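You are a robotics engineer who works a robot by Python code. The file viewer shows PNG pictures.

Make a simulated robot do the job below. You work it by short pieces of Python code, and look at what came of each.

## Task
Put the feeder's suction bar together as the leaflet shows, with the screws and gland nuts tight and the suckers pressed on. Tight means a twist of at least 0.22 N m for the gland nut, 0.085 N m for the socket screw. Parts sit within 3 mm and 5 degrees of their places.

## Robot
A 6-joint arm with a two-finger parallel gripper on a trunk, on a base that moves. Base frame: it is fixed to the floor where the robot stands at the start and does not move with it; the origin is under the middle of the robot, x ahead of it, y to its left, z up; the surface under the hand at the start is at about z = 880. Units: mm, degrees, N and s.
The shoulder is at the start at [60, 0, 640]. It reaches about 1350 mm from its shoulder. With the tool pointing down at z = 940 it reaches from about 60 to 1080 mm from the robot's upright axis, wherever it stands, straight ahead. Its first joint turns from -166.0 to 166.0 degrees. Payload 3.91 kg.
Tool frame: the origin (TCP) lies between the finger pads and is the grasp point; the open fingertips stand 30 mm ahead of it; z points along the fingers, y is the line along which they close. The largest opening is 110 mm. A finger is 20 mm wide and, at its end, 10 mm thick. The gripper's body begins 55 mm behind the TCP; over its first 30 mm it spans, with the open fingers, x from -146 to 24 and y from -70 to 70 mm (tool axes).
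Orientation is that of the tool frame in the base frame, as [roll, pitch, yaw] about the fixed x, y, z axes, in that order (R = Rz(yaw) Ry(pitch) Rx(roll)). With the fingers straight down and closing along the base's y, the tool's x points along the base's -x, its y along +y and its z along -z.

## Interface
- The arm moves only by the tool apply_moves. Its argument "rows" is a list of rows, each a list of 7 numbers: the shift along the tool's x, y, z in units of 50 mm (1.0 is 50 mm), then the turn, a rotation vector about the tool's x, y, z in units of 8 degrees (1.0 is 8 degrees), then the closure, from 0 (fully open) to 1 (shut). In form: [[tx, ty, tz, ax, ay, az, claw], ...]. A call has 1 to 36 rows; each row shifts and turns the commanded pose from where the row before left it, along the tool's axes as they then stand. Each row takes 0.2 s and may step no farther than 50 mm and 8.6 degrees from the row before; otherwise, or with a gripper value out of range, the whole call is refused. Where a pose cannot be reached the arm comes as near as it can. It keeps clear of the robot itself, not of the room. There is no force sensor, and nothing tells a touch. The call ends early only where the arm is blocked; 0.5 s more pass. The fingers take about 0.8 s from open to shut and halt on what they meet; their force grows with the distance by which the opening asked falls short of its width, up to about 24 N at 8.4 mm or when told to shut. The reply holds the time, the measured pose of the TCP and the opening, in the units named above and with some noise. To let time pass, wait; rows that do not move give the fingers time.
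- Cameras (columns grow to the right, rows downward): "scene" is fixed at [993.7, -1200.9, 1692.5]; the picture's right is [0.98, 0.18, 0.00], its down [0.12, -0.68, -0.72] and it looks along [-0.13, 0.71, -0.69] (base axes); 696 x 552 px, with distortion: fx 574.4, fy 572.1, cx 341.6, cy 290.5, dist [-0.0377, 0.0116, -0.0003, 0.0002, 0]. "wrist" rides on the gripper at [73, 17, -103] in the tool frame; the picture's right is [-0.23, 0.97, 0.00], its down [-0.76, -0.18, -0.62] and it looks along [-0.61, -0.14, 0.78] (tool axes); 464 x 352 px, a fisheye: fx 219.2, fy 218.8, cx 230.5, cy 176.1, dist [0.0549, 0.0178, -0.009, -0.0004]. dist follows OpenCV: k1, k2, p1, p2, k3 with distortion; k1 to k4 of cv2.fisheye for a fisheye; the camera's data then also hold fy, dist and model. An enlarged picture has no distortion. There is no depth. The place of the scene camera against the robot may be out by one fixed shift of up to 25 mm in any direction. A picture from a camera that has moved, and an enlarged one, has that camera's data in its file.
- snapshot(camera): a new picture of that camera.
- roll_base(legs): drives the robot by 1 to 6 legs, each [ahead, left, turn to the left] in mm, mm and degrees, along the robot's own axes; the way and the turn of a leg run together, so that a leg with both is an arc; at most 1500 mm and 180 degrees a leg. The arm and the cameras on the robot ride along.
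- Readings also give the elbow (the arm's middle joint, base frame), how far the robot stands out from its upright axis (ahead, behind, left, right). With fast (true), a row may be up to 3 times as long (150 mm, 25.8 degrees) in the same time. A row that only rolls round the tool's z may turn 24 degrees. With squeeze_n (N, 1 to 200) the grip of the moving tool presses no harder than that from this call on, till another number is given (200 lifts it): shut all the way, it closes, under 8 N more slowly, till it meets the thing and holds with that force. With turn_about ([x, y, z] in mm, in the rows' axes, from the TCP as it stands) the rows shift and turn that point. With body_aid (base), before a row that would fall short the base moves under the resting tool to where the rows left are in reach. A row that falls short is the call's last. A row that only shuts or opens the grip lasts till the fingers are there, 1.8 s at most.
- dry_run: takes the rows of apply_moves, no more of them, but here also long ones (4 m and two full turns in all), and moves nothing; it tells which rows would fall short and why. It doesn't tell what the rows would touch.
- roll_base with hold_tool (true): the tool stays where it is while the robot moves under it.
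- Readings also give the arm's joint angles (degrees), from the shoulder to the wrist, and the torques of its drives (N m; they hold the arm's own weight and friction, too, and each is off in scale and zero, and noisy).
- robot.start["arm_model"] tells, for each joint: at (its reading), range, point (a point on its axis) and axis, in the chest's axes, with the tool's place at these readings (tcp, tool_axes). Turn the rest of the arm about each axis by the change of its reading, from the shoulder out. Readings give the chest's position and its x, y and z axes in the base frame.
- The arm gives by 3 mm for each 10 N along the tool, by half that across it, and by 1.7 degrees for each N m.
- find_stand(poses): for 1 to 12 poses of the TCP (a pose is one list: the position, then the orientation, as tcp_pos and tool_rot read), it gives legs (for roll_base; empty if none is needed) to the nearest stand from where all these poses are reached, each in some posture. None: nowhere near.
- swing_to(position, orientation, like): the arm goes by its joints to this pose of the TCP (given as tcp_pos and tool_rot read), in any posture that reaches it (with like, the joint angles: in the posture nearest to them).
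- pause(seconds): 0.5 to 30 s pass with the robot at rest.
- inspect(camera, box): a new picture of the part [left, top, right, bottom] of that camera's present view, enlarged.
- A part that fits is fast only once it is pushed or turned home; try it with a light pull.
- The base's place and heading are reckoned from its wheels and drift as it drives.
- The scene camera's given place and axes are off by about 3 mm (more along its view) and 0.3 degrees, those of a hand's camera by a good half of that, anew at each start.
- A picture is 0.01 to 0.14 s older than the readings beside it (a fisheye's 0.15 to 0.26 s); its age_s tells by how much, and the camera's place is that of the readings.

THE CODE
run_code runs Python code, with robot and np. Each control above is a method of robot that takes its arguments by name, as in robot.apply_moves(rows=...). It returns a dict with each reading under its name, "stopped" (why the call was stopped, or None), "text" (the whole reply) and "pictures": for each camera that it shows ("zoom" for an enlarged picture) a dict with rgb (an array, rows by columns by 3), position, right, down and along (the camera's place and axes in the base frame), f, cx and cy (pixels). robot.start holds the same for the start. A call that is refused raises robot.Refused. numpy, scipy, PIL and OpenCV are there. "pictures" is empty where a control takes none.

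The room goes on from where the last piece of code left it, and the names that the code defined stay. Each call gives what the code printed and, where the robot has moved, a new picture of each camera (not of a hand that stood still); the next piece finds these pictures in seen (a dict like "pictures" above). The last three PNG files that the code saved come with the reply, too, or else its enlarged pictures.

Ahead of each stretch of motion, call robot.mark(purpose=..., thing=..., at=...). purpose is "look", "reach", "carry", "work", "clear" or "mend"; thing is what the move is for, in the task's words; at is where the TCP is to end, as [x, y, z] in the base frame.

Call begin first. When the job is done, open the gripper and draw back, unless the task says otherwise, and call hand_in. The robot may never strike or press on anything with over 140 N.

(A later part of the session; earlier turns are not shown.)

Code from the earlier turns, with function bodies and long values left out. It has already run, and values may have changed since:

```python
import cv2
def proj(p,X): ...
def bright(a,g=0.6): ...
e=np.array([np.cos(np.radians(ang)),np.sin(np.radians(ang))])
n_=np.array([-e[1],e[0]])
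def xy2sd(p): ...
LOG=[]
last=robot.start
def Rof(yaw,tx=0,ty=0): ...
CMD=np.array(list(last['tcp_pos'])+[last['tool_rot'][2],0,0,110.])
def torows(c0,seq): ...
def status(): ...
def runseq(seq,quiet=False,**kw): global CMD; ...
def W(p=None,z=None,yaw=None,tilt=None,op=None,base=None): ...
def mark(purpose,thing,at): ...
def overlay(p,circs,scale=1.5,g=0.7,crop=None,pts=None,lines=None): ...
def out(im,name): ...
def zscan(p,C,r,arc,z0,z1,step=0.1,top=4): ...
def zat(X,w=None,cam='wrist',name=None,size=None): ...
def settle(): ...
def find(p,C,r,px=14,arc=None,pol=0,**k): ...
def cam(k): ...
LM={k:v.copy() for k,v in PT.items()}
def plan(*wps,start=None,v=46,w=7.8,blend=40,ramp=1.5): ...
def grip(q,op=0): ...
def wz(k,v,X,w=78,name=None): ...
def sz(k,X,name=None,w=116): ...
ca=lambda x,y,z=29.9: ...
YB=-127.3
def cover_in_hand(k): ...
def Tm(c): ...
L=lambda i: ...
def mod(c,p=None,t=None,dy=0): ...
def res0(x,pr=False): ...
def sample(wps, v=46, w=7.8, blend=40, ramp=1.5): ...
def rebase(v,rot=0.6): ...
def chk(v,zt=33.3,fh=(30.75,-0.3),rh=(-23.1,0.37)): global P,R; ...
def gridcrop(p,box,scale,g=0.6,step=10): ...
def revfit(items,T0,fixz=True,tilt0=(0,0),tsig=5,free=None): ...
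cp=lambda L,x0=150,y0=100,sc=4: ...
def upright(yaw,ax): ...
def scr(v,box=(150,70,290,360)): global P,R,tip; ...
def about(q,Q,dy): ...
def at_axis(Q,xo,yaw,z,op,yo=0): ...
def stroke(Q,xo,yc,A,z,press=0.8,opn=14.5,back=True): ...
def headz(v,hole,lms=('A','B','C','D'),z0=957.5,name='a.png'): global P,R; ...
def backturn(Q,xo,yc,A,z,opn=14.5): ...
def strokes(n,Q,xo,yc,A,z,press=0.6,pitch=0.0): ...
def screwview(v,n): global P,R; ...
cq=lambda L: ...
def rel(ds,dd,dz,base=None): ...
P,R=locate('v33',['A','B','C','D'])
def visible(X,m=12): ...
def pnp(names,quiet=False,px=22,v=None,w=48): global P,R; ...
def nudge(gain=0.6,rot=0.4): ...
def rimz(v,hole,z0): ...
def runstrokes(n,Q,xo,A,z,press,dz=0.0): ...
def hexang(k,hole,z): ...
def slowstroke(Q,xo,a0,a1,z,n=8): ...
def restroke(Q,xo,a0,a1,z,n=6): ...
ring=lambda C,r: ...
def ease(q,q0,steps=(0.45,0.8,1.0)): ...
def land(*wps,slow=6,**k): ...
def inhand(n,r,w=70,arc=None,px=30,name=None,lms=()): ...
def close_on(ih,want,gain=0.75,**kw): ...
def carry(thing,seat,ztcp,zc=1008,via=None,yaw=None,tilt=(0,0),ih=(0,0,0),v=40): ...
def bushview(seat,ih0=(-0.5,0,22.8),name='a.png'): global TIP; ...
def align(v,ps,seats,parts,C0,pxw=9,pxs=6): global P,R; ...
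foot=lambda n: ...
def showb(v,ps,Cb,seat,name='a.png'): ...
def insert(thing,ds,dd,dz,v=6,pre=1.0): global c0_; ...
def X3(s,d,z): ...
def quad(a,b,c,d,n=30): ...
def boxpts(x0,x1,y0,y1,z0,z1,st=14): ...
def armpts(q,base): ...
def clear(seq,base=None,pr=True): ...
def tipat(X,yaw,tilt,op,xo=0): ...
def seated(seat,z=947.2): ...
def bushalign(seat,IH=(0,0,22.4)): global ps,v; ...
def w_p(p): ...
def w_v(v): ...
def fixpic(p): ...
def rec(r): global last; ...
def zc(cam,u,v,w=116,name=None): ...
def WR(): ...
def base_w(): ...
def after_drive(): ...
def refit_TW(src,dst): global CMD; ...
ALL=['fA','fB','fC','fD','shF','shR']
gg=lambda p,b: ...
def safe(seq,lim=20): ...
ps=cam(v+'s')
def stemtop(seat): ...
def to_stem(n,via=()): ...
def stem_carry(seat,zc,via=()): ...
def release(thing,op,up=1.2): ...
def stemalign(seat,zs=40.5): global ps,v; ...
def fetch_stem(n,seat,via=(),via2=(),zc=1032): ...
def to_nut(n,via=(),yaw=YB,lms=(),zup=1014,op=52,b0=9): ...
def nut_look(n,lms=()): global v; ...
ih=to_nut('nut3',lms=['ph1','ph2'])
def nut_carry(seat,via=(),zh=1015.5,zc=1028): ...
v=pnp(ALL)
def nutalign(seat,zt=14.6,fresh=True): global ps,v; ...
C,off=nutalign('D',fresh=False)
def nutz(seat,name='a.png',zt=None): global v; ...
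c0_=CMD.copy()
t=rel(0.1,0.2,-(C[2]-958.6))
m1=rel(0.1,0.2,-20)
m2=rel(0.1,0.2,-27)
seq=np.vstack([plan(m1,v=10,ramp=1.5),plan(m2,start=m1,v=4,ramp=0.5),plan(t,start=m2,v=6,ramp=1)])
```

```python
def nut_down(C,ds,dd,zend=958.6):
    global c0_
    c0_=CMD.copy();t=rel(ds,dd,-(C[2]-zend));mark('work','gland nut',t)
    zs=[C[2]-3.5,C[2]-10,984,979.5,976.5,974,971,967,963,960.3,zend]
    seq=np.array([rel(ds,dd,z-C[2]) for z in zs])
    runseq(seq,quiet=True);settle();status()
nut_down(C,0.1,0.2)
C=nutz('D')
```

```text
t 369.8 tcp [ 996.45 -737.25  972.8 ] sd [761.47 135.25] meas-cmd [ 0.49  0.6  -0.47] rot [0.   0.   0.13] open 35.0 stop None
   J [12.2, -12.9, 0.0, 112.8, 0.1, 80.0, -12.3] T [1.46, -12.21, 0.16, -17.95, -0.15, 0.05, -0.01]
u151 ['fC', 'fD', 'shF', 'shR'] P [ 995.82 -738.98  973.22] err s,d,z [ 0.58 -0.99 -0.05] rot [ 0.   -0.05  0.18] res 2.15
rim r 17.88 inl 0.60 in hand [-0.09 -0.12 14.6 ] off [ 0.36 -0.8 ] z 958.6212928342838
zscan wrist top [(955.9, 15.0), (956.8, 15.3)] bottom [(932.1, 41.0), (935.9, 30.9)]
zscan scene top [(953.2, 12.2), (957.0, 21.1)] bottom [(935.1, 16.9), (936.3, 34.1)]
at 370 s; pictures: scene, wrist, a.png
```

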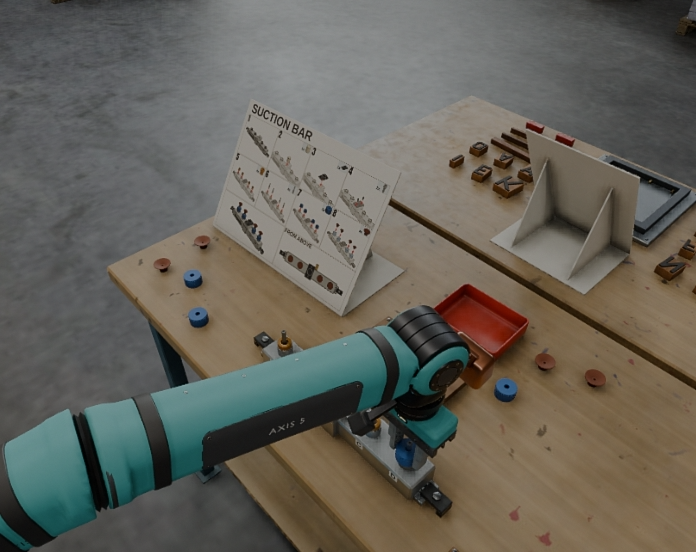

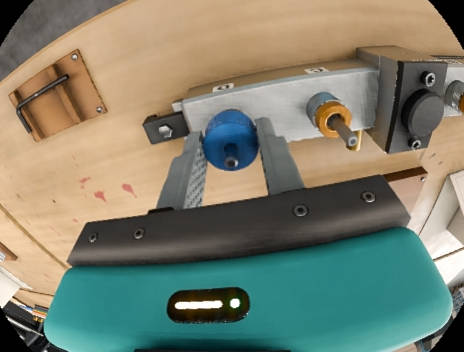

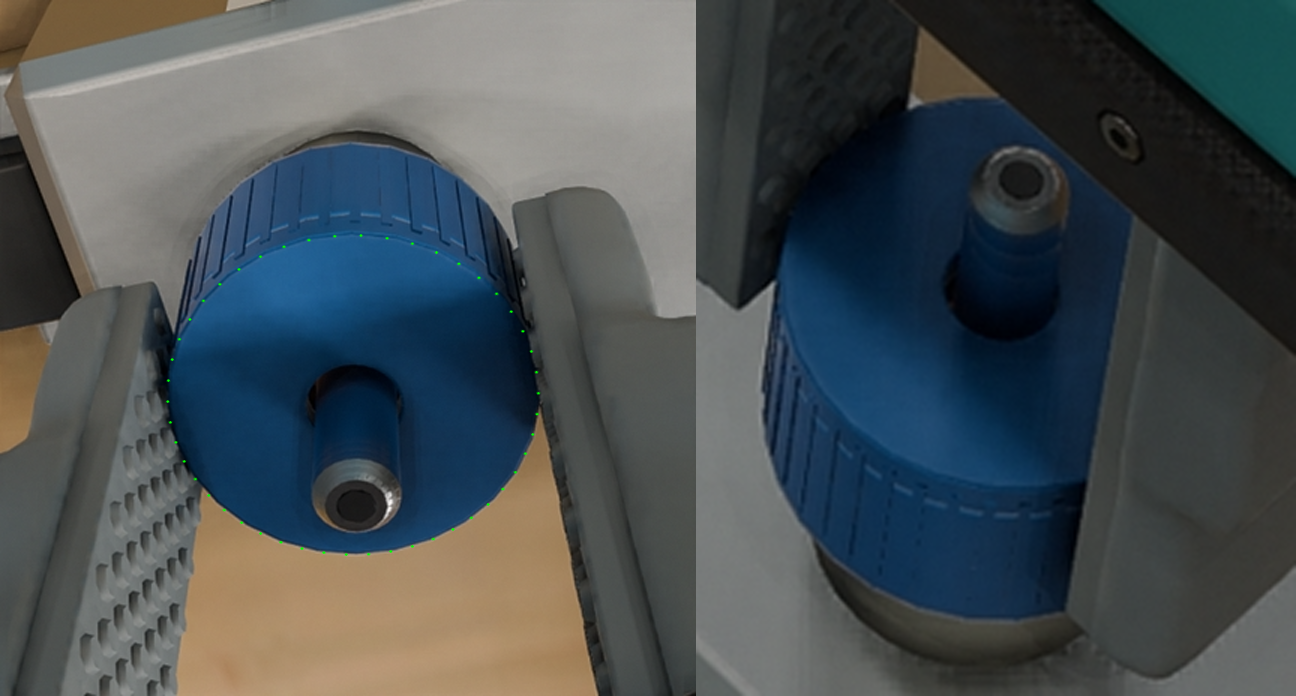

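```python
def J6(): return last['joint angles'][6]
def rollseq(q0,dyaw,dz=0,step=23.5,shift=(0,0),zprof=None):
    """turn about the tool's axis by dyaw, easing in and out"""
    A=abs(dyaw);n=int(np.ceil(A/step+0.9));w=np.ones(n);w[0]=w[-1]=0.55;f=np.cumsum(w)/w.sum();o=[]
    for a in f:
        q=q0.copy();q[3]+=dyaw*a;q[2]+=dz*(a if zprof is None else zprof(a));q[:2]+=np.array(shift)*min(1,2*a);o.append(q)
    return np.array(o)
seq=rollseq(CMD,-(166-J6()),-3.2,zprof=lambda a:min(a*2.6,0.75+0.25*a),shift=0.4*n_-0.1*e)
print(seq[:,2:4]);print(robot.dry_run(rows=torows(CMD,seq))['text'])
s2=np.vstack([seq,rollseq(seq[-1],332)]);print(robot.dry_run(rows=torows(CMD,s2))['text']);clear(s2)
```

```text
[[ 972.71 -139.41]
 [ 971.68 -161.42]
 [ 970.65 -183.43]
 [ 970.52 -205.44]
 [ 970.42 -227.46]
 [ 970.32 -249.47]
 [ 970.22 -271.48]
 [ 970.13 -293.49]
 [ 970.07 -305.6 ]]
every row is in reach
every row is in reach
25 rows {('fingers', 'bar'): (14, 14)}
at 370 s; pictures: scene, wrist
```

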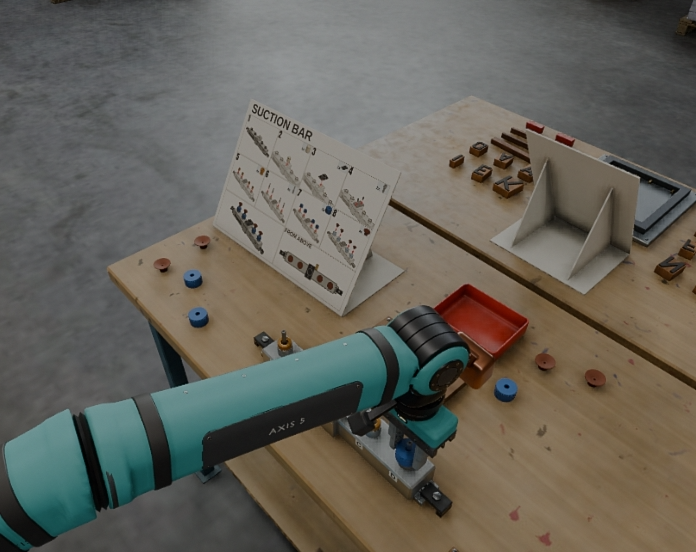

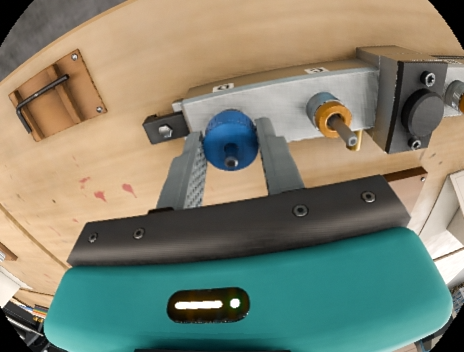

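```python
mark('work','gland nut',seq[-1]);runseq(seq,quiet=True,fast=True);print('T end',last['joint torques']);settle();status()
C=nutz('D')
```

```text
T end [3.8, -15.34, 0.16, -16.96, -0.83, 2.05, 0.0]
t 372.8 tcp [ 997.65 -737.53  970.4 ] sd [762.59 135.76] meas-cmd [ 1.53 -0.07  0.33] rot [ 0.59 -0.55 -0.27] open 35.0 stop None
   J [12.1, -13.0, 0.0, 113.1, 0.1, 79.0, 166.4] T [3.43, -15.6, 0.37, -16.76, -0.9, 1.94, 0.01]
u152 ['shF', 'shR'] P [ 995.57 -738.45  969.69] err s,d,z [ 0.16 -1.12 -0.38] rot [ 0.52 -0.48 -0.25] res 0.32
rim r 17.82 inl 0.79 in hand [ 0.35  0.03 14.6 ] off [-0.26 -0.1 ] z 955.0950481558988
zscan wrist top [(952.1, 24.0), (955.2, 46.0)] bottom [(934.0, 41.7), (935.1, 35.1)]
zscan scene top [(951.7, 14.5), (955.6, 24.9)] bottom [(933.7, 24.2), (934.9, 39.6)]
at 373 s; pictures: scene, wrist, a.png
```

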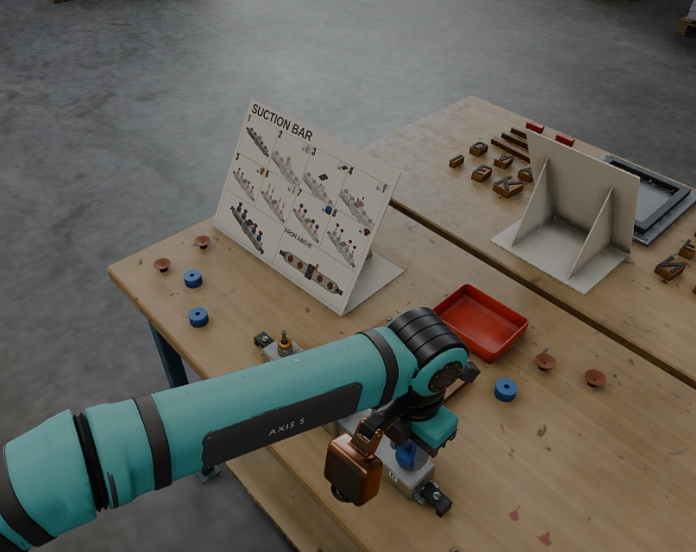

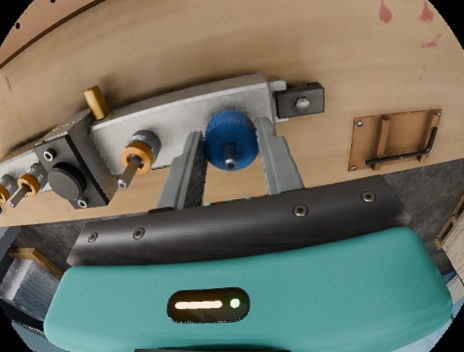

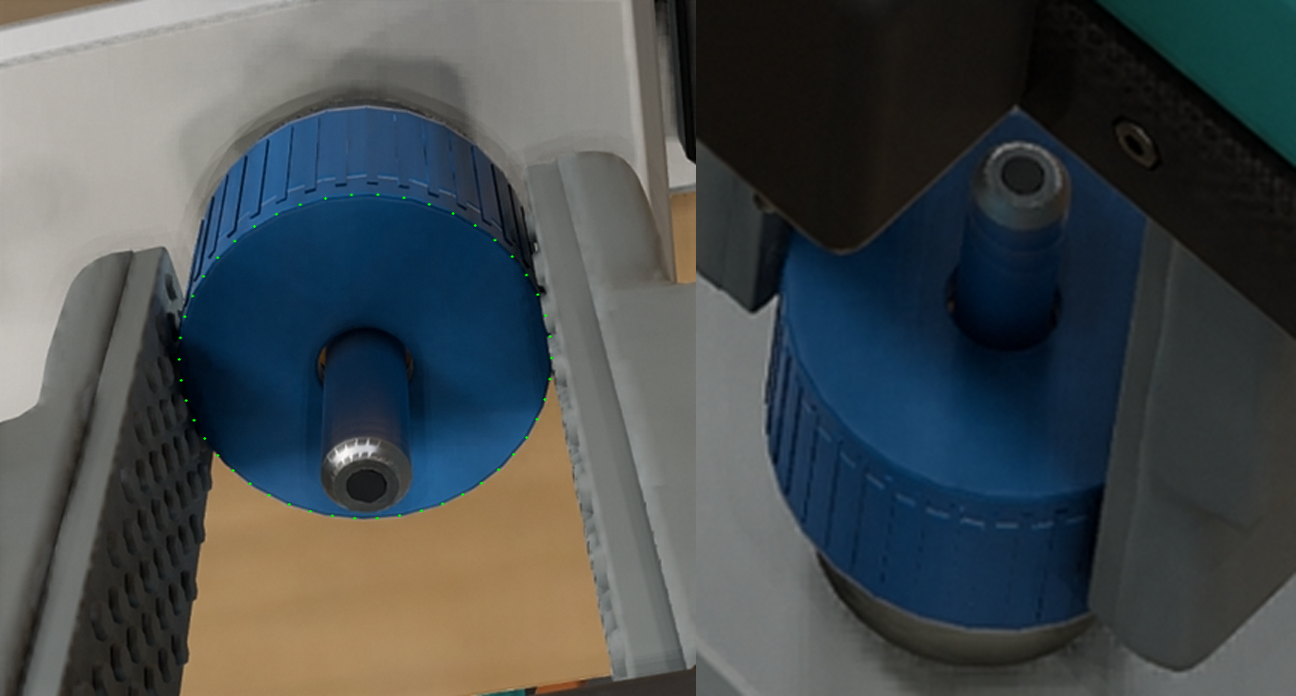

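```python
def windback(dyaw,dz=0,op=46,shift=(0,0)):
    q=grip(CMD,op)[0];seq=np.vstack([q[None],rollseq(q,dyaw,dz,shift=shift)]);mark('work','gland nut',seq[-1])
    runseq(seq,quiet=True,fast=True);settle();status()
windback(330,-0.3)
C=nutz('D',zt=14.6)
```

```text
t 377.4 tcp [ 996.48 -739.55  969.2 ] sd [762.89 133.45] meas-cmd [ 0.36 -2.08 -0.57] rot [ 0.    0.   -0.07] open 46.2 stop None
   J [12.2, -12.9, 0.0, 113.2, 0.0, 79.6, -163.6] T [1.33, -12.71, 0.43, -19.42, -0.01, -0.05, 0.05]
u153 [] P [ 996.57 -738.92  969.54] err s,d,z [ 1.25 -0.88 -0.23] rot [ 0.02 -0.01 -0.12] res 0.00
rim r 17.98 inl 0.59 in hand [ 1.77 -1.27 14.6 ] off [0.5  1.77] z 954.9371821373849
zscan wrist top [(948.1, 10.1), (950.8, 14.3)] bottom [(924.9, 11.8), (930.3, 18.1)]
zscan scene top [(951.4, 18.1), (954.7, 5.7)] bottom [(933.6, 13.7), (934.8, 23.6)]
at 377 s; pictures: scene, wrist, a.png
```

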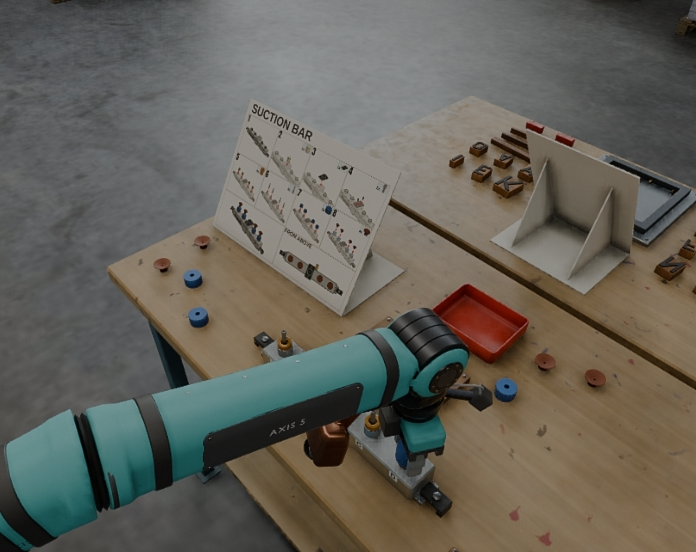

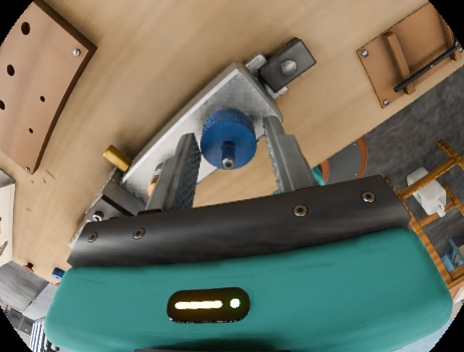

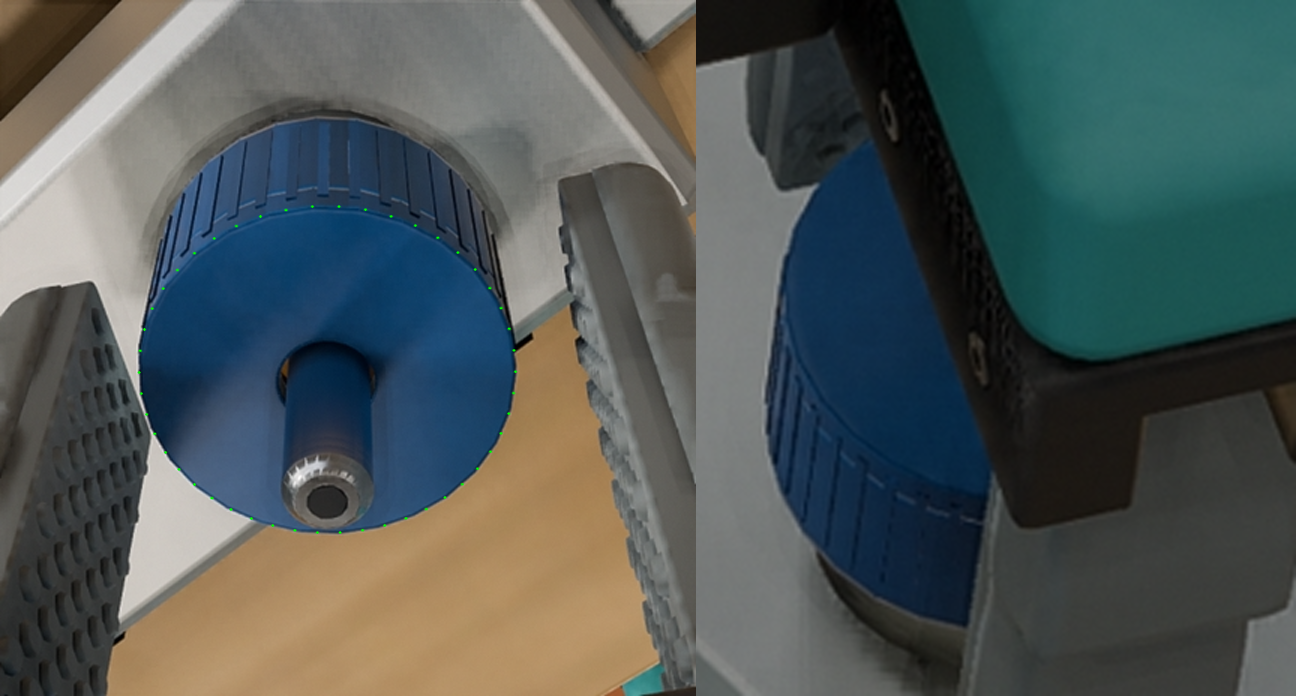

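```python
def turn(dyaw,dz,corr=None,pre=0.0,**kw):
    q=CMD.copy();seq=[]
    if corr is not None:
        q[:3]+=Rof(*CMD[3:6]).apply([corr[0],corr[1],0]);seq.append(q.copy())
    if q[6]>0:
        if not seq: seq.append(q.copy())
        q[6]=0;seq.append(q.copy())
    r=rollseq(q,-dyaw,dz-pre,zprof=lambda a:(dz*a-pre*min(1,3*a))/(dz-pre))
    seq=np.vstack(seq+[r]) if seq else r
    mark('work','gland nut',seq[-1]);runseq(seq,quiet=True,fast=True,**kw);print('T end',last['joint torques']);settle();status()
turn(330,-1.7,corr=(0.8,-1.05),pre=0.5)
C=nutz('D')
```

```text
T end [-0.32, -11.82, 0.24, -20.37, 1.13, -0.67, -0.01]
t 382.1 tcp [ 997.83 -735.73  967.3 ] sd [761.64 137.3 ] meas-cmd [ 1.41  0.45 -0.27] rot [ 0.    0.   -0.37] open 34.0 stop None
   J [12.0, -12.6, 0.0, 113.1, 0.0, 79.4, 166.7] T [-1.03, -11.92, 0.33, -20.45, 1.0, -0.65, 0.08]
u154 ['shF'] P [ 997.68 -738.65  968.47] err s,d,z [ 2.51 -1.19  0.9 ] rot [ 0.02  0.06 -0.34] res 0.12
rim r 17.99 inl 0.72 in hand [-0.   -0.08 14.6 ] off [1.41 0.48] z 953.8746791539346
zscan wrist top [(949.5, 11.9), (953.5, 15.4)] bottom [(925.7, 21.9), (931.2, 14.5)]
zscan scene top [(950.4, 14.2), (954.3, 22.8)] bottom [(932.4, 34.2), (933.6, 38.2)]
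at 382 s; pictures: scene, wrist, a.png
```

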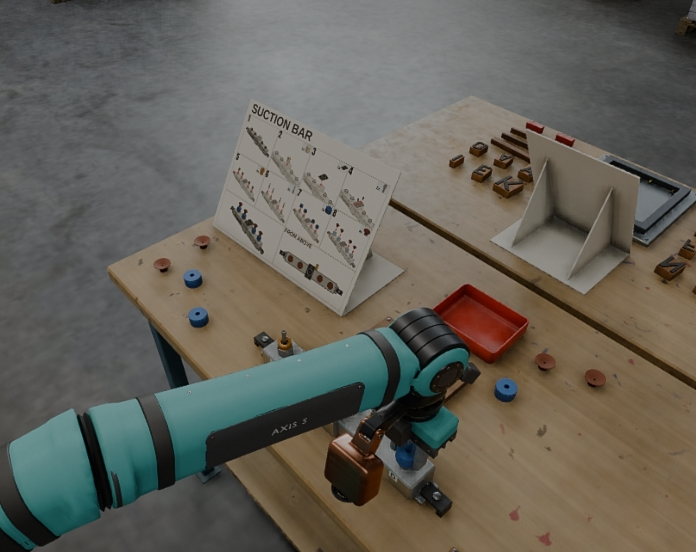

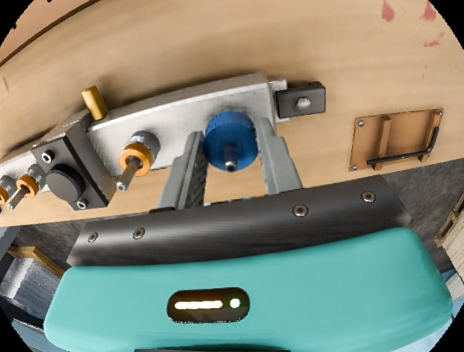

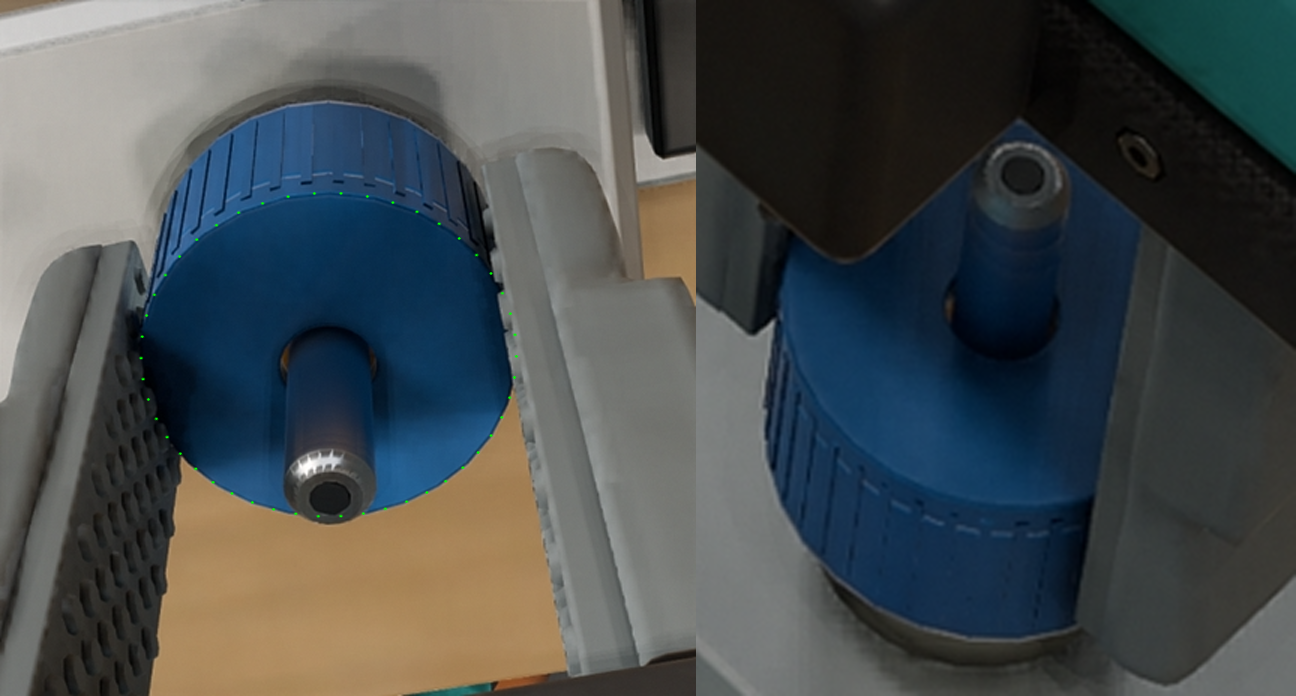

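```python
def lat_shift(gain=0.7):
    T=np.mean([l['joint torques'] for l in LOG[-2:]],0) if 'joint torques' in LOG[-1] else np.array(last['joint torques'])
    T=np.array(last['joint torques'])
    b=xy2sd(CMD)-np.array([667,-376.]);r=np.linalg.norm(b);ur=(b[0]*e+b[1]*n_)/r;ut=(b[1]*e-b[0]*n_)/r
    Ft=0.5*(-(T[0]-1.2)/(r/1000)+(T[4]-0.05)/0.25);Fr=(T[5]+0.1)/0.25
    print('  F t,r',round(Ft,1),round(Fr,1));return gain*(Ft*ut+Fr*ur)/3.3
def cycle(A=330,dz=-1.4,Aback=None,op=46,up=0.0):
    sh=lat_shift();Aback=A if Aback is None else Aback
    q=grip(CMD,op)[0];b=rollseq(q,Aback,up,shift=sh);q=b[-1].copy();g=grip(q)[0];f=rollseq(g,-A,dz)
    seq=np.vstack([grip(CMD,op),b,q[None],g[None],f]);assert len(seq)<=36,len(seq)
    mark('work','gland nut',seq[-1]);runseq(seq,quiet=True,fast=True);print('T end',last['joint torques']);settle();status()
def nz(seat,name='a.png'):
    sz('nz',np.r_[LM[seat][:2],945]);ps=cam('nz')
    print('scene top',zscan(ps,LM[seat],17.75,(-40,30),945,962,top=2),'bottom',zscan(ps,LM[seat],17.75,(-40,30),924,940,top=2))
    u,w=proj(ps,np.r_[LM[seat][:2],948])[0];b=overlay(ps,[],3,g=0.6,crop=(round(u)-100,round(w)-116,round(u)+100,round(w)+116))
    pw=zat(np.r_[LM[seat][:2],945],100)
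    out(np.hstack([overlay(pw,[],1.5),cv2.resize(b,(600,696))]),name)
cycle();nz('D')
```

```text
F t,r 4.0 -2.2
T end [1.62, -12.98, 0.35, -19.28, -0.23, 0.49, -0.03]
t 390.3 tcp [ 996.83 -736.04  965.2 ] sd [761.04 136.44] meas-cmd [ 0.19  1.08 -0.97] rot [ 0.05 -0.28 -0.17] open 33.8 stop None
   J [12.0, -12.8, 0.0, 113.4, -0.1, 79.0, 166.5] T [1.18, -13.31, 0.29, -18.8, -0.27, 0.48, 0.05]
scene top [(949.1, 15.9), (952.9, 25.4)] bottom [(931.0, 44.5), (932.2, 38.5)]
at 390 s; pictures: scene, wrist, a.png
```

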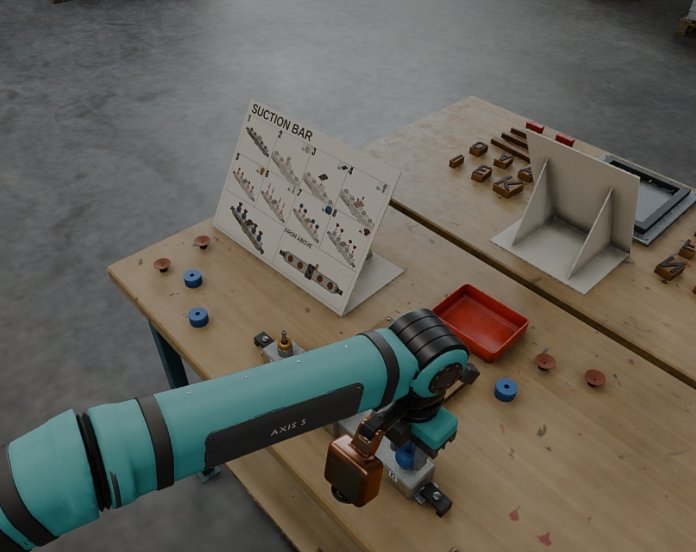

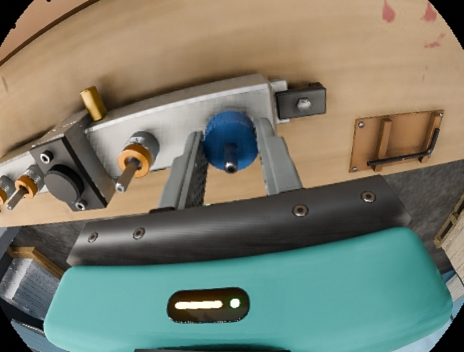

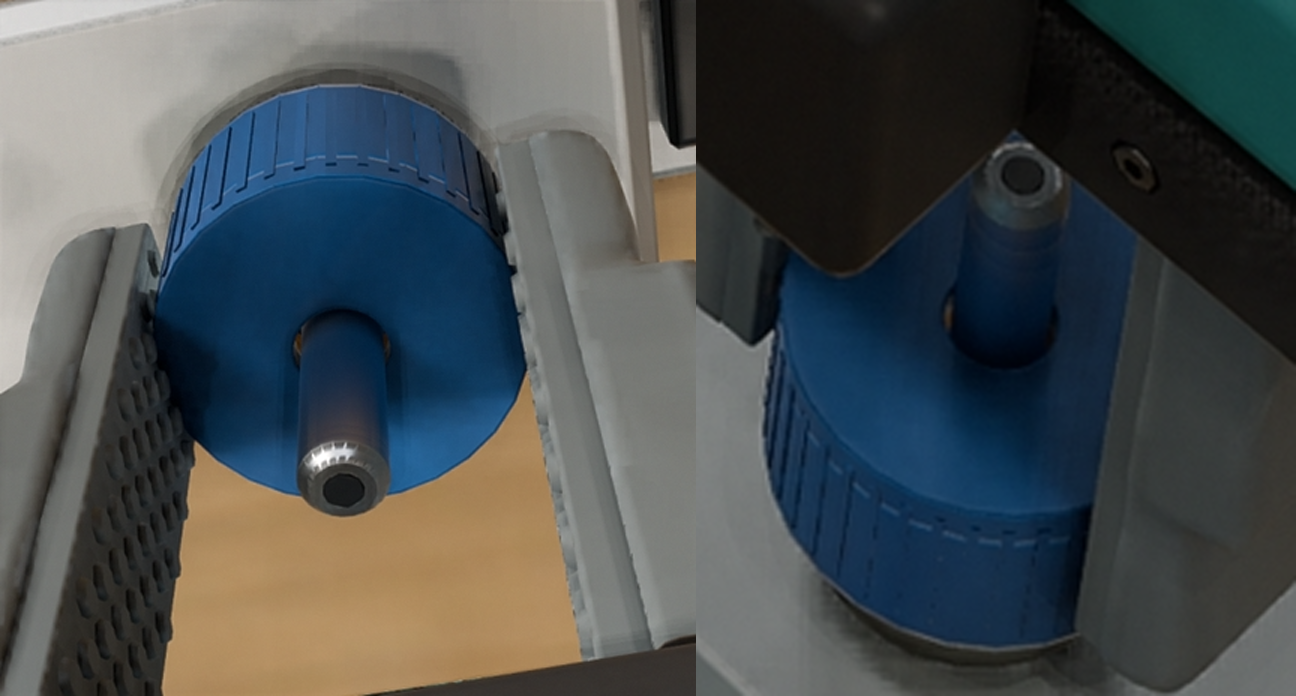

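```python
cycle(dz=-1.2,up=0.3);nz('D')
```

```text
F t,r -0.6 2.3
T end [-0.38, -14.94, 0.43, -20.4, 0.71, 0.31, 0.28]
t 399.2 tcp [ 997.35 -737.14  964.7 ] sd [762.11 135.89] meas-cmd [ 0.43 -0.44 -0.57] rot [ 0.1  -0.2   0.33] open 35.5 stop None
   J [12.0, -12.7, 0.0, 113.5, 0.0, 78.9, 166.0] T [0.05, -15.37, 0.17, -20.13, 0.67, 0.5, 0.06]
scene top [(948.0, 15.4), (951.8, 27.7)] bottom [(930.0, 46.0), (931.2, 36.7)]
at 399 s; pictures: scene, wrist, a.png
```

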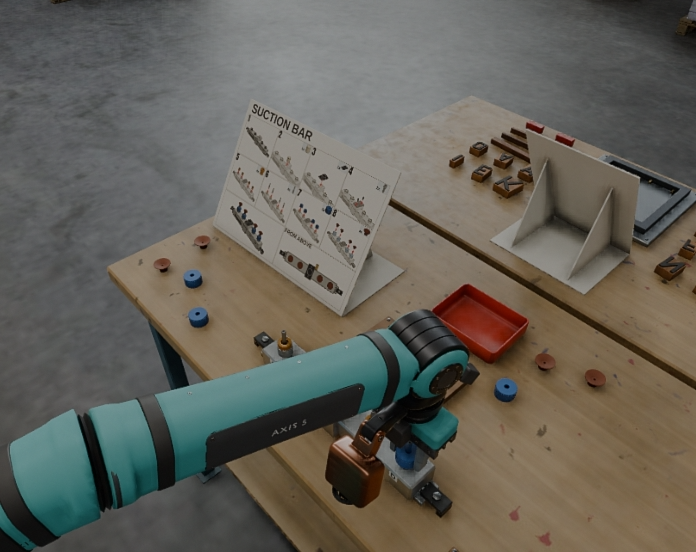

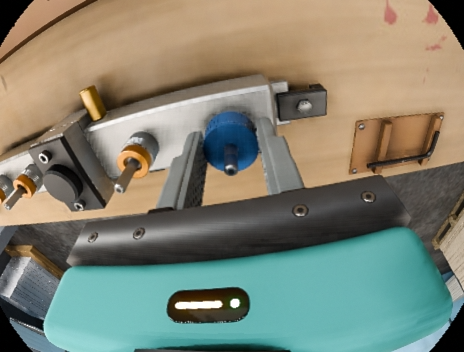

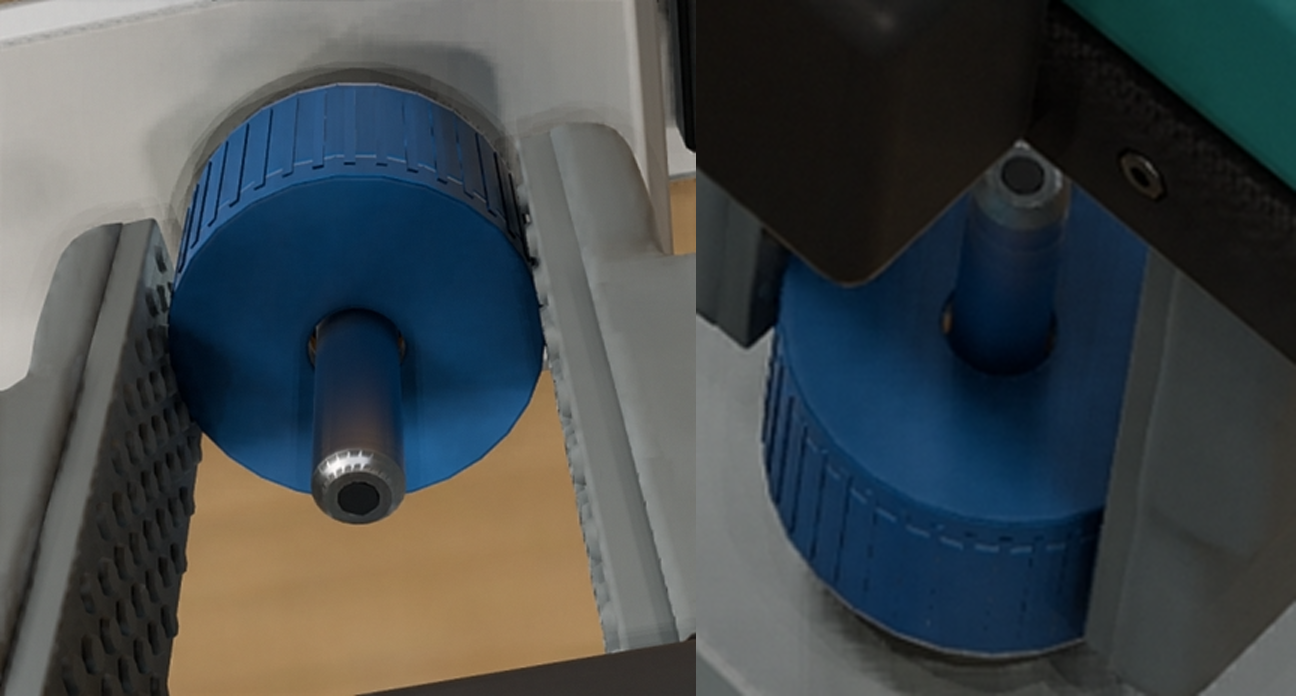

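```python
def nip(A=4.5,n=5):
    seq=np.array([W(yaw=CMD[3]-A*(i+1)/n) for i in range(n)]);mark('work','gland nut',seq[-1]);t0=last['t']
    runseq(seq,quiet=True);print('dt',last['t']-t0,'J6',J6(),'T6',last['joint torques'][6]);status()
pa=zat(np.r_[LM['D'][:2],945],80);sa=sz('n0',np.r_[LM['D'][:2],945])
nip()
pb=zat(np.r_[LM['D'][:2],945],80);sb=sz('n1',np.r_[LM['D'][:2],945])
def cr(p):
    u,w=proj(p,np.r_[LM['D'][:2],942])[0];return overlay(p,[],3.4,g=0.55,crop=(round(u)-100,round(w)-70,round(u)+100,round(w)+90))
out(np.hstack([cr(sa),cr(sb)]),'a.png');out(np.hstack([overlay(pa,[],1.5),overlay(pb,[],1.5)]),'b.png')
```

```text
dt 1.400000000000034 J6 170.1 T6 0.17
t 400.6 tcp [ 997.15 -737.64  964.9 ] sd [762.26 135.37] meas-cmd [ 0.23 -0.94 -0.37] rot [ 0.22 -0.05  0.53] open 35.5 stop None
   J [12.1, -12.7, 0.0, 113.5, 0.2, 78.9, 170.1] T [0.97, -13.85, 0.14, -21.16, 0.52, 0.14, 0.17]
at 401 s; pictures: scene, wrist, a.png, b.png
```

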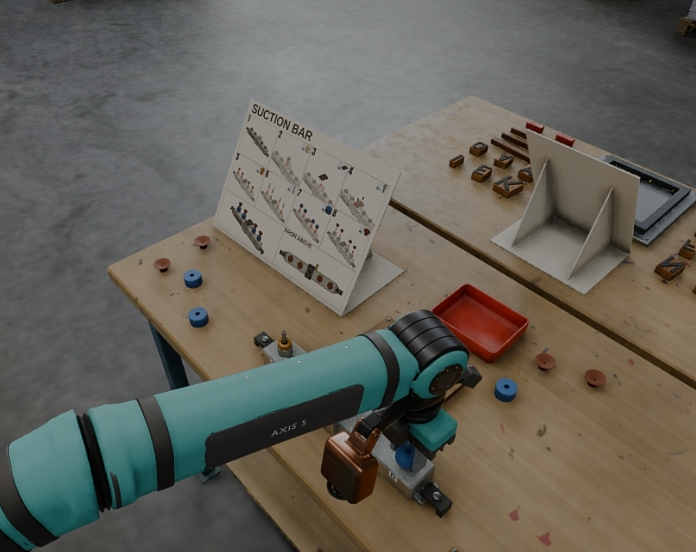

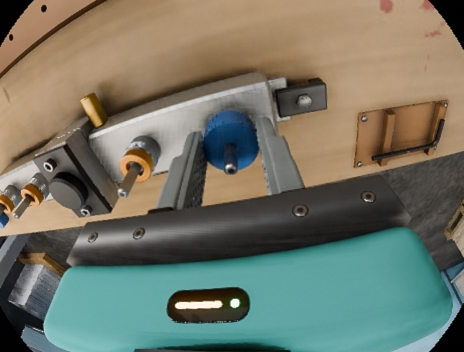

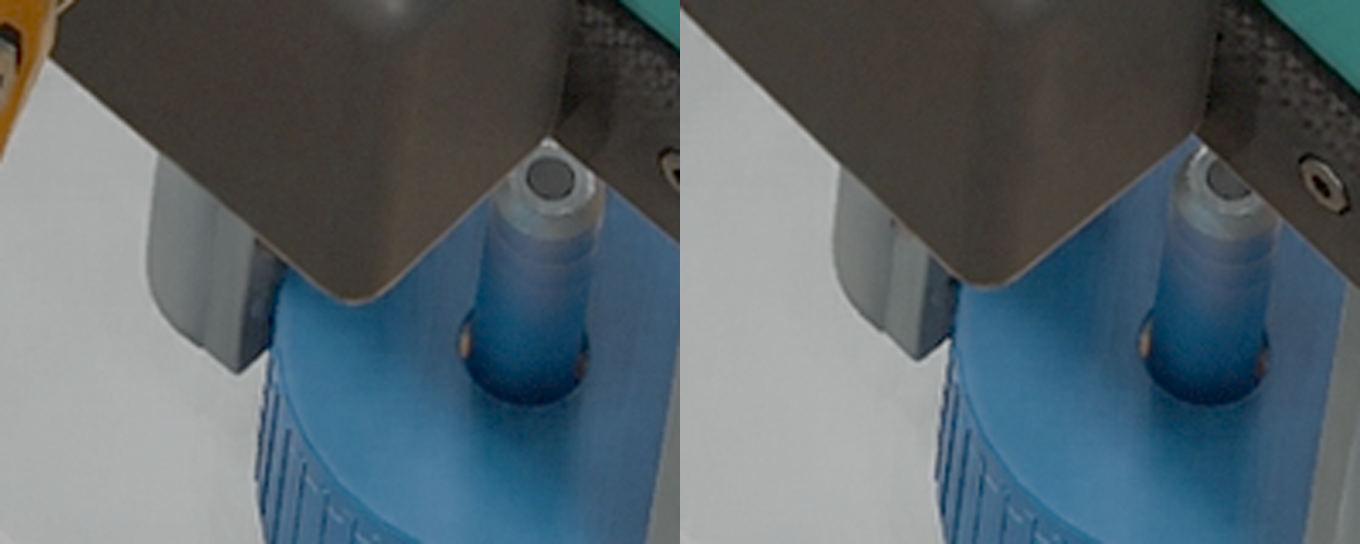

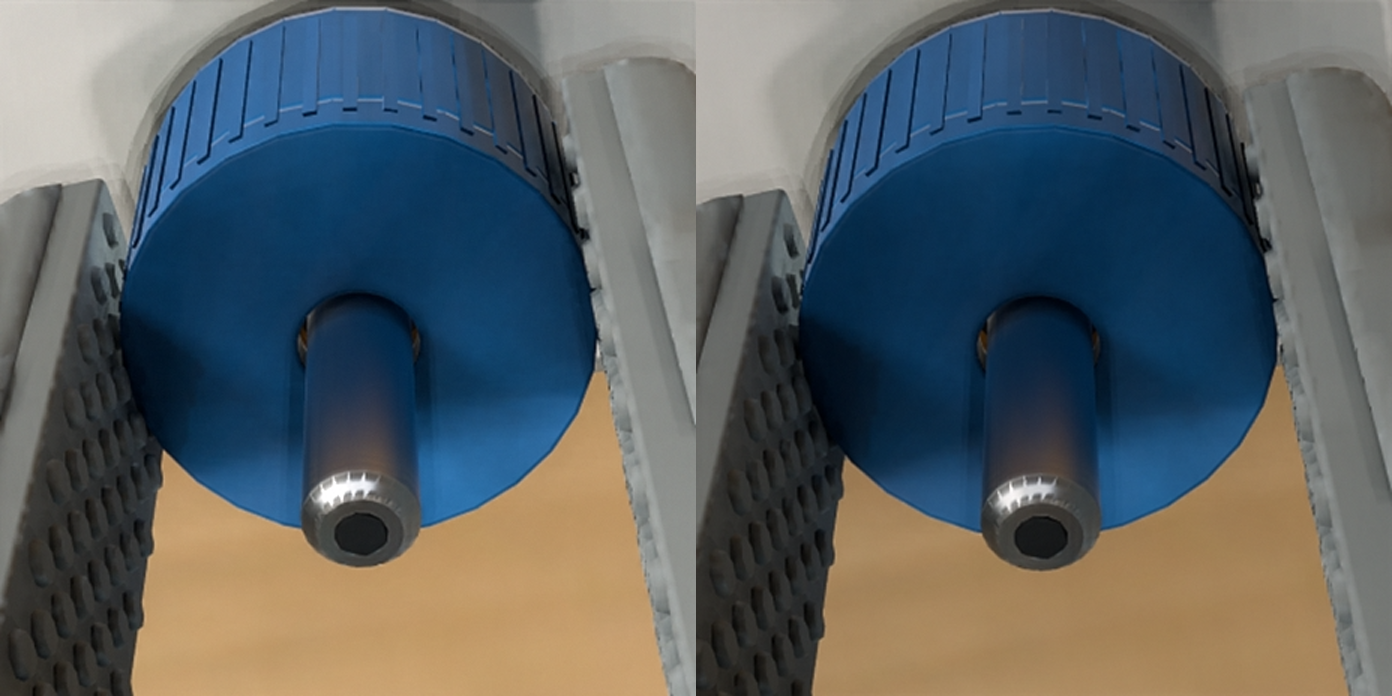

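```python
def renip(back=36,A=16,op=43):
    sh=lat_shift();q=grip(CMD,op)[0];b=rollseq(q,back,0,shift=sh);q=b[-1].copy();g=grip(q)[0]
    f=[W(yaw=g[3]-a,base=g) for a in (A/2,A)]
    seq=np.vstack([grip(CMD,op),b,q[None],g[None],g[None],f]);mark('work','gland nut',seq[-1])
    runseq(seq,quiet=True,fast=True);print('T6',last['joint torques'][6],'J6',J6());status()
sa=sz('n0',np.r_[LM['D'][:2],945])
renip()
sb=sz('n1',np.r_[LM['D'][:2],945])
def cr(p,seat='D'):
    u,w=proj(p,np.r_[LM[seat][:2],942])[0];return overlay(p,[],4,g=0.55,crop=(round(u)-85,round(w)-50,round(u)+85,round(w)+90))
out(np.hstack([cr(sa),cr(sb)]),'a.png');settle();status()
```

```text
F t,r 1.2 1.0
T6 0.32 J6 150.2
t 403.4 tcp [ 997.24 -736.94  964.4 ] sd [761.91 135.98] meas-cmd [ 0.01 -0.19 -0.87] rot [ 0.06 -0.13  0.63] open 33.8 stop None
   J [12.0, -12.6, 0.0, 113.5, 0.0, 78.9, 150.2] T [0.9, -14.62, 0.3, -20.18, 0.06, 0.13, 0.32]
t 403.9 tcp [ 997.25 -737.04  964.4 ] sd [761.97 135.91] meas-cmd [ 0.01 -0.29 -0.87] rot [ 0.06 -0.13  0.53] open 33.8 stop None
   J [12.0, -12.7, 0.0, 113.5, 0.0, 78.9, 150.3] T [1.42, -13.9, 0.21, -20.6, 0.43, 0.49, 0.13]
at 404 s; pictures: scene, wrist, a.png
```

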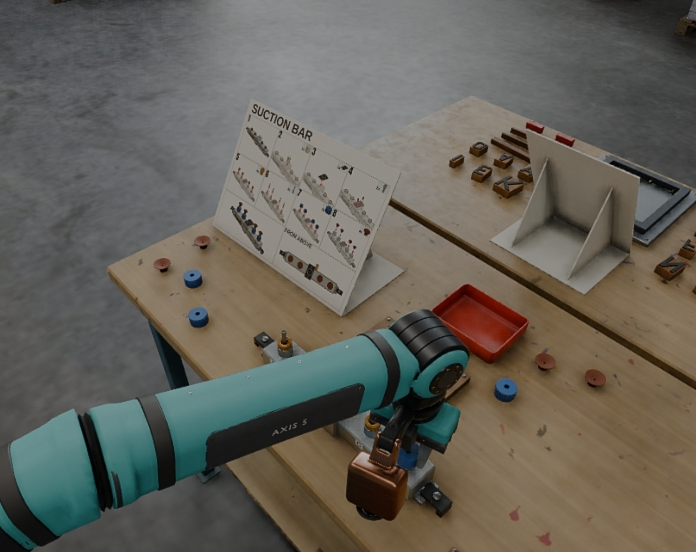

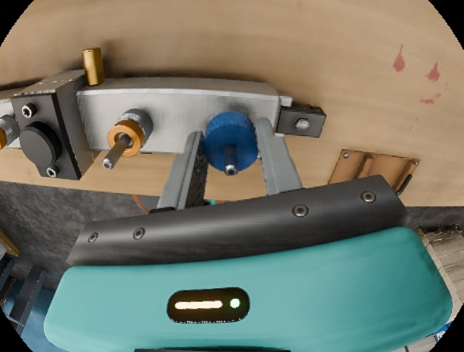

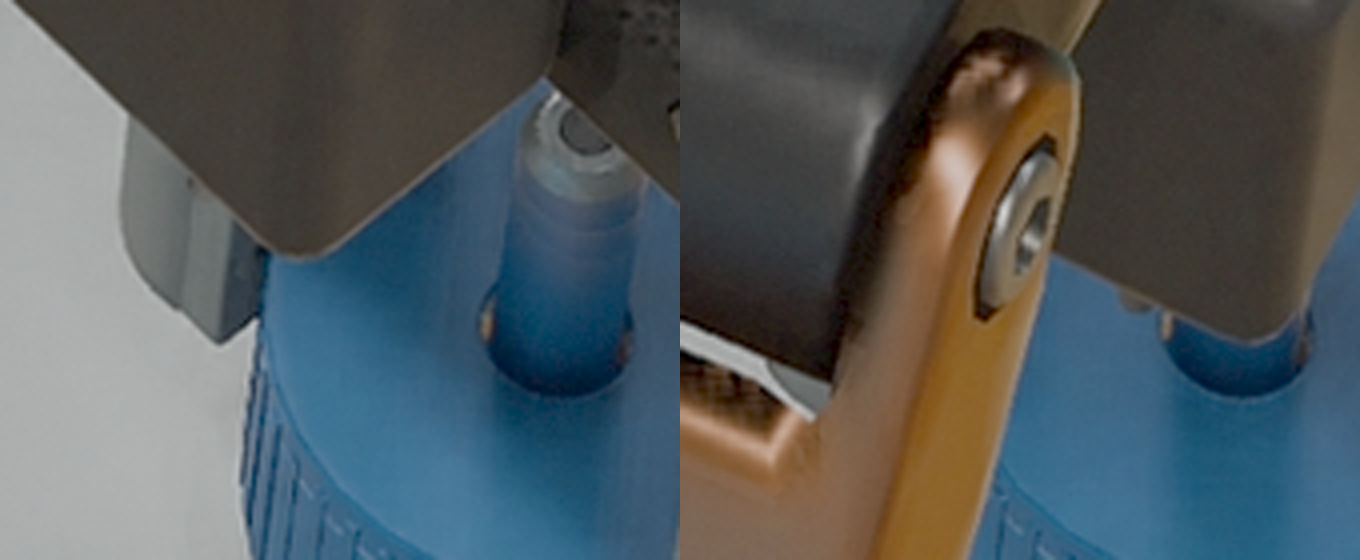

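```python
def to_nut(n,via=(),yaw=YB,lms=(),zup=1016,op=52,b0=9,what='gland nut'):
    g_=W(LM[n][:2],916.5,yaw,[0,0],op)
    mark('clear',what,W(z=zup));runseq(grip(CMD,op),quiet=True);mark('reach','gland nut',g_)
    y0=CMD[3];dy=yaw-y0;w1=W(z=zup,yaw=y0+np.clip(dy,-35,35))
    wv=[W(x,zup,yaw) for x in via]
    seq=land(w1,*wv,W(g_[:2],985,base=g_),g_,blend=[b0]+[50]*len(via)+[25],v=42,w=21,slow=8);safe(seq)
    for q in seq:
        for s_ in 'ABCD':
            dd=np.linalg.norm(q[:2]-LM[s_][:2])
            if 5<dd<55: assert q[2]-30>977,(q,s_)
    print(np.c_[[xy2sd(q) for q in seq],seq[:,2:4]].round(0).tolist())
    runseq(seq,quiet=True,fast=True);settle();status()
    return nut_look(n,lms)
ih=to_nut('nut2',lms=[])
```

```text
13 rows {('hand', 'stems'): (40, 12), ('fingers', 'bench'): (8, 12), ('fingers', 'tray'): (21, 10), ('fingers', 'stems'): (49, 7), ('fingers', 'bar'): (26, 0)}
[[762.0, 136.0, 974.0, -284.0], [762.0, 136.0, 1000.0, -266.0], [763.0, 153.0, 1014.0, -246.0], [764.0, 191.0, 1009.0, -226.0], [766.0, 228.0, 1004.0, -206.0], [768.0, 265.0, 999.0, -186.0], [769.0, 303.0, 994.0, -166.0], [771.0, 340.0, 990.0, -146.0], [772.0, 372.0, 973.0, -128.0], [773.0, 375.0, 937.0, -127.0], [773.0, 375.0, 924.0, -127.0], [773.0, 375.0, 919.0, -127.0], [773.0, 375.0, 916.0, -127.0]]
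t 409.1 tcp [1150.63 -555.    915.5 ] sd [772.85 373.7 ] meas-cmd [-0.28 -0.89 -1.  ] rot [0.24 0.32 0.13] open 51.7 stop None
   J [9.0, 10.5, 0.0, 93.8, 0.3, 75.5, -9.1] T [1.12, -36.03, 0.41, -19.72, 0.08, -0.28, -0.01]
u155 [] P [1151.21 -554.57  915.44] err s,d,z [ 0.51 -0.18 -1.06] rot [0.27 0.23 0.11] res 0.00
rim [0.4  0.76 0.  ] 17.799251457921756 0.7583333333333333 [-1.01  0.56 13.85] hole 4.511220145729757 0.8916666666666667 [-1.07  0.54 13.85]
at 409 s; pictures: scene, wrist, c.png
```

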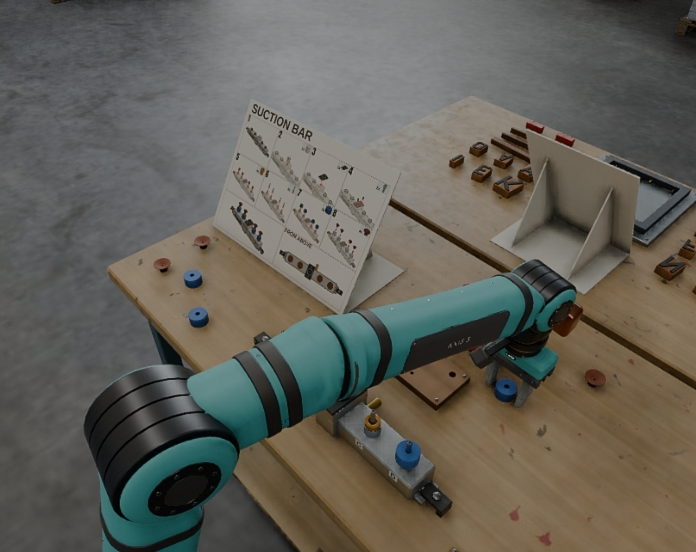

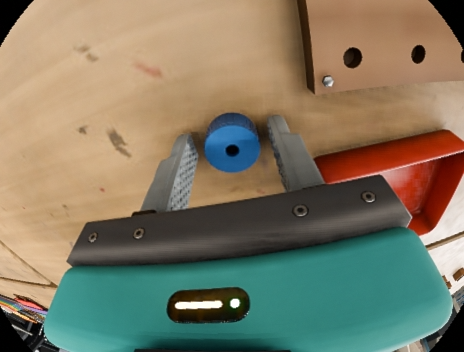

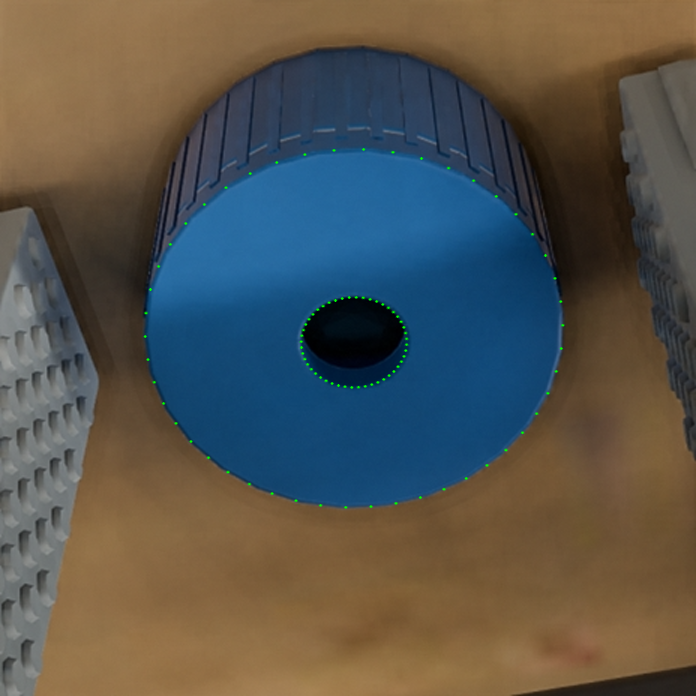

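```python
nudge(0.5);mark('reach','gland nut',CMD)
close_on(ih,[0.4,0,14.2],0.8);assert 31<last['opening']<37
nut_carry('C',zc=1024)
C,off=nutalign('C',zt=14.2)
```

```text
gripped 33.9
12 rows {('hand', 'stems'): (51, 0), ('fingers', 'bench'): (19, 0), ('fingers', 'tray'): (26, 0), ('fingers', 'bar'): (36, 11)}
t 413.4 tcp [ 936.4  -692.81 1016.1 ] sd [686.78 133.95] meas-cmd [-1.58  1.18  0.6 ] rot [0.18 0.24 0.13] open 33.9 stop None
   J [3.0, -14.1, 0.0, 109.3, 0.3, 84.7, -3.0] T [1.2, -11.75, 0.34, -20.23, 0.06, -0.32, -0.03]
u156 ['fA', 'fB', 'fC', 'shF', 'shR'] P [ 936.3  -694.24 1016.27] err s,d,z [-1.18 -1.22  0.77] rot [0.35 0.25 0.1 ] res 1.10
bush [-0.67 -0.05] 0.61 [-0.14 -0.17] 0.76
rim r 17.6209062328058 0.8083333333333333 [ 0.79  0.14 14.2 ]
  skip w 0 0.525
  res [ 0.6 -0.1 -0.4  0.2  0.4  2.7  0.6  0.7 -1.6 -0.6  0.3  0.7  0.7  0.5  0.3  0.5 -0.5 -1.1 -1.  -0.8] [('w', 'seat', 0.93), ('w', 0, 0.81), ('s', 0, 0.88), ('w', 21, 0.75), ('s', 21, 0.87)]
  C [ 935.97 -694.42 1001.44] in hand [ 0.51 -0.   14.89] hand err [-1.63 -0.1   0.83]
off [-1.33 -1.57] gap 6.939713455117044
at 413 s; pictures: scene, wrist, a.png
```

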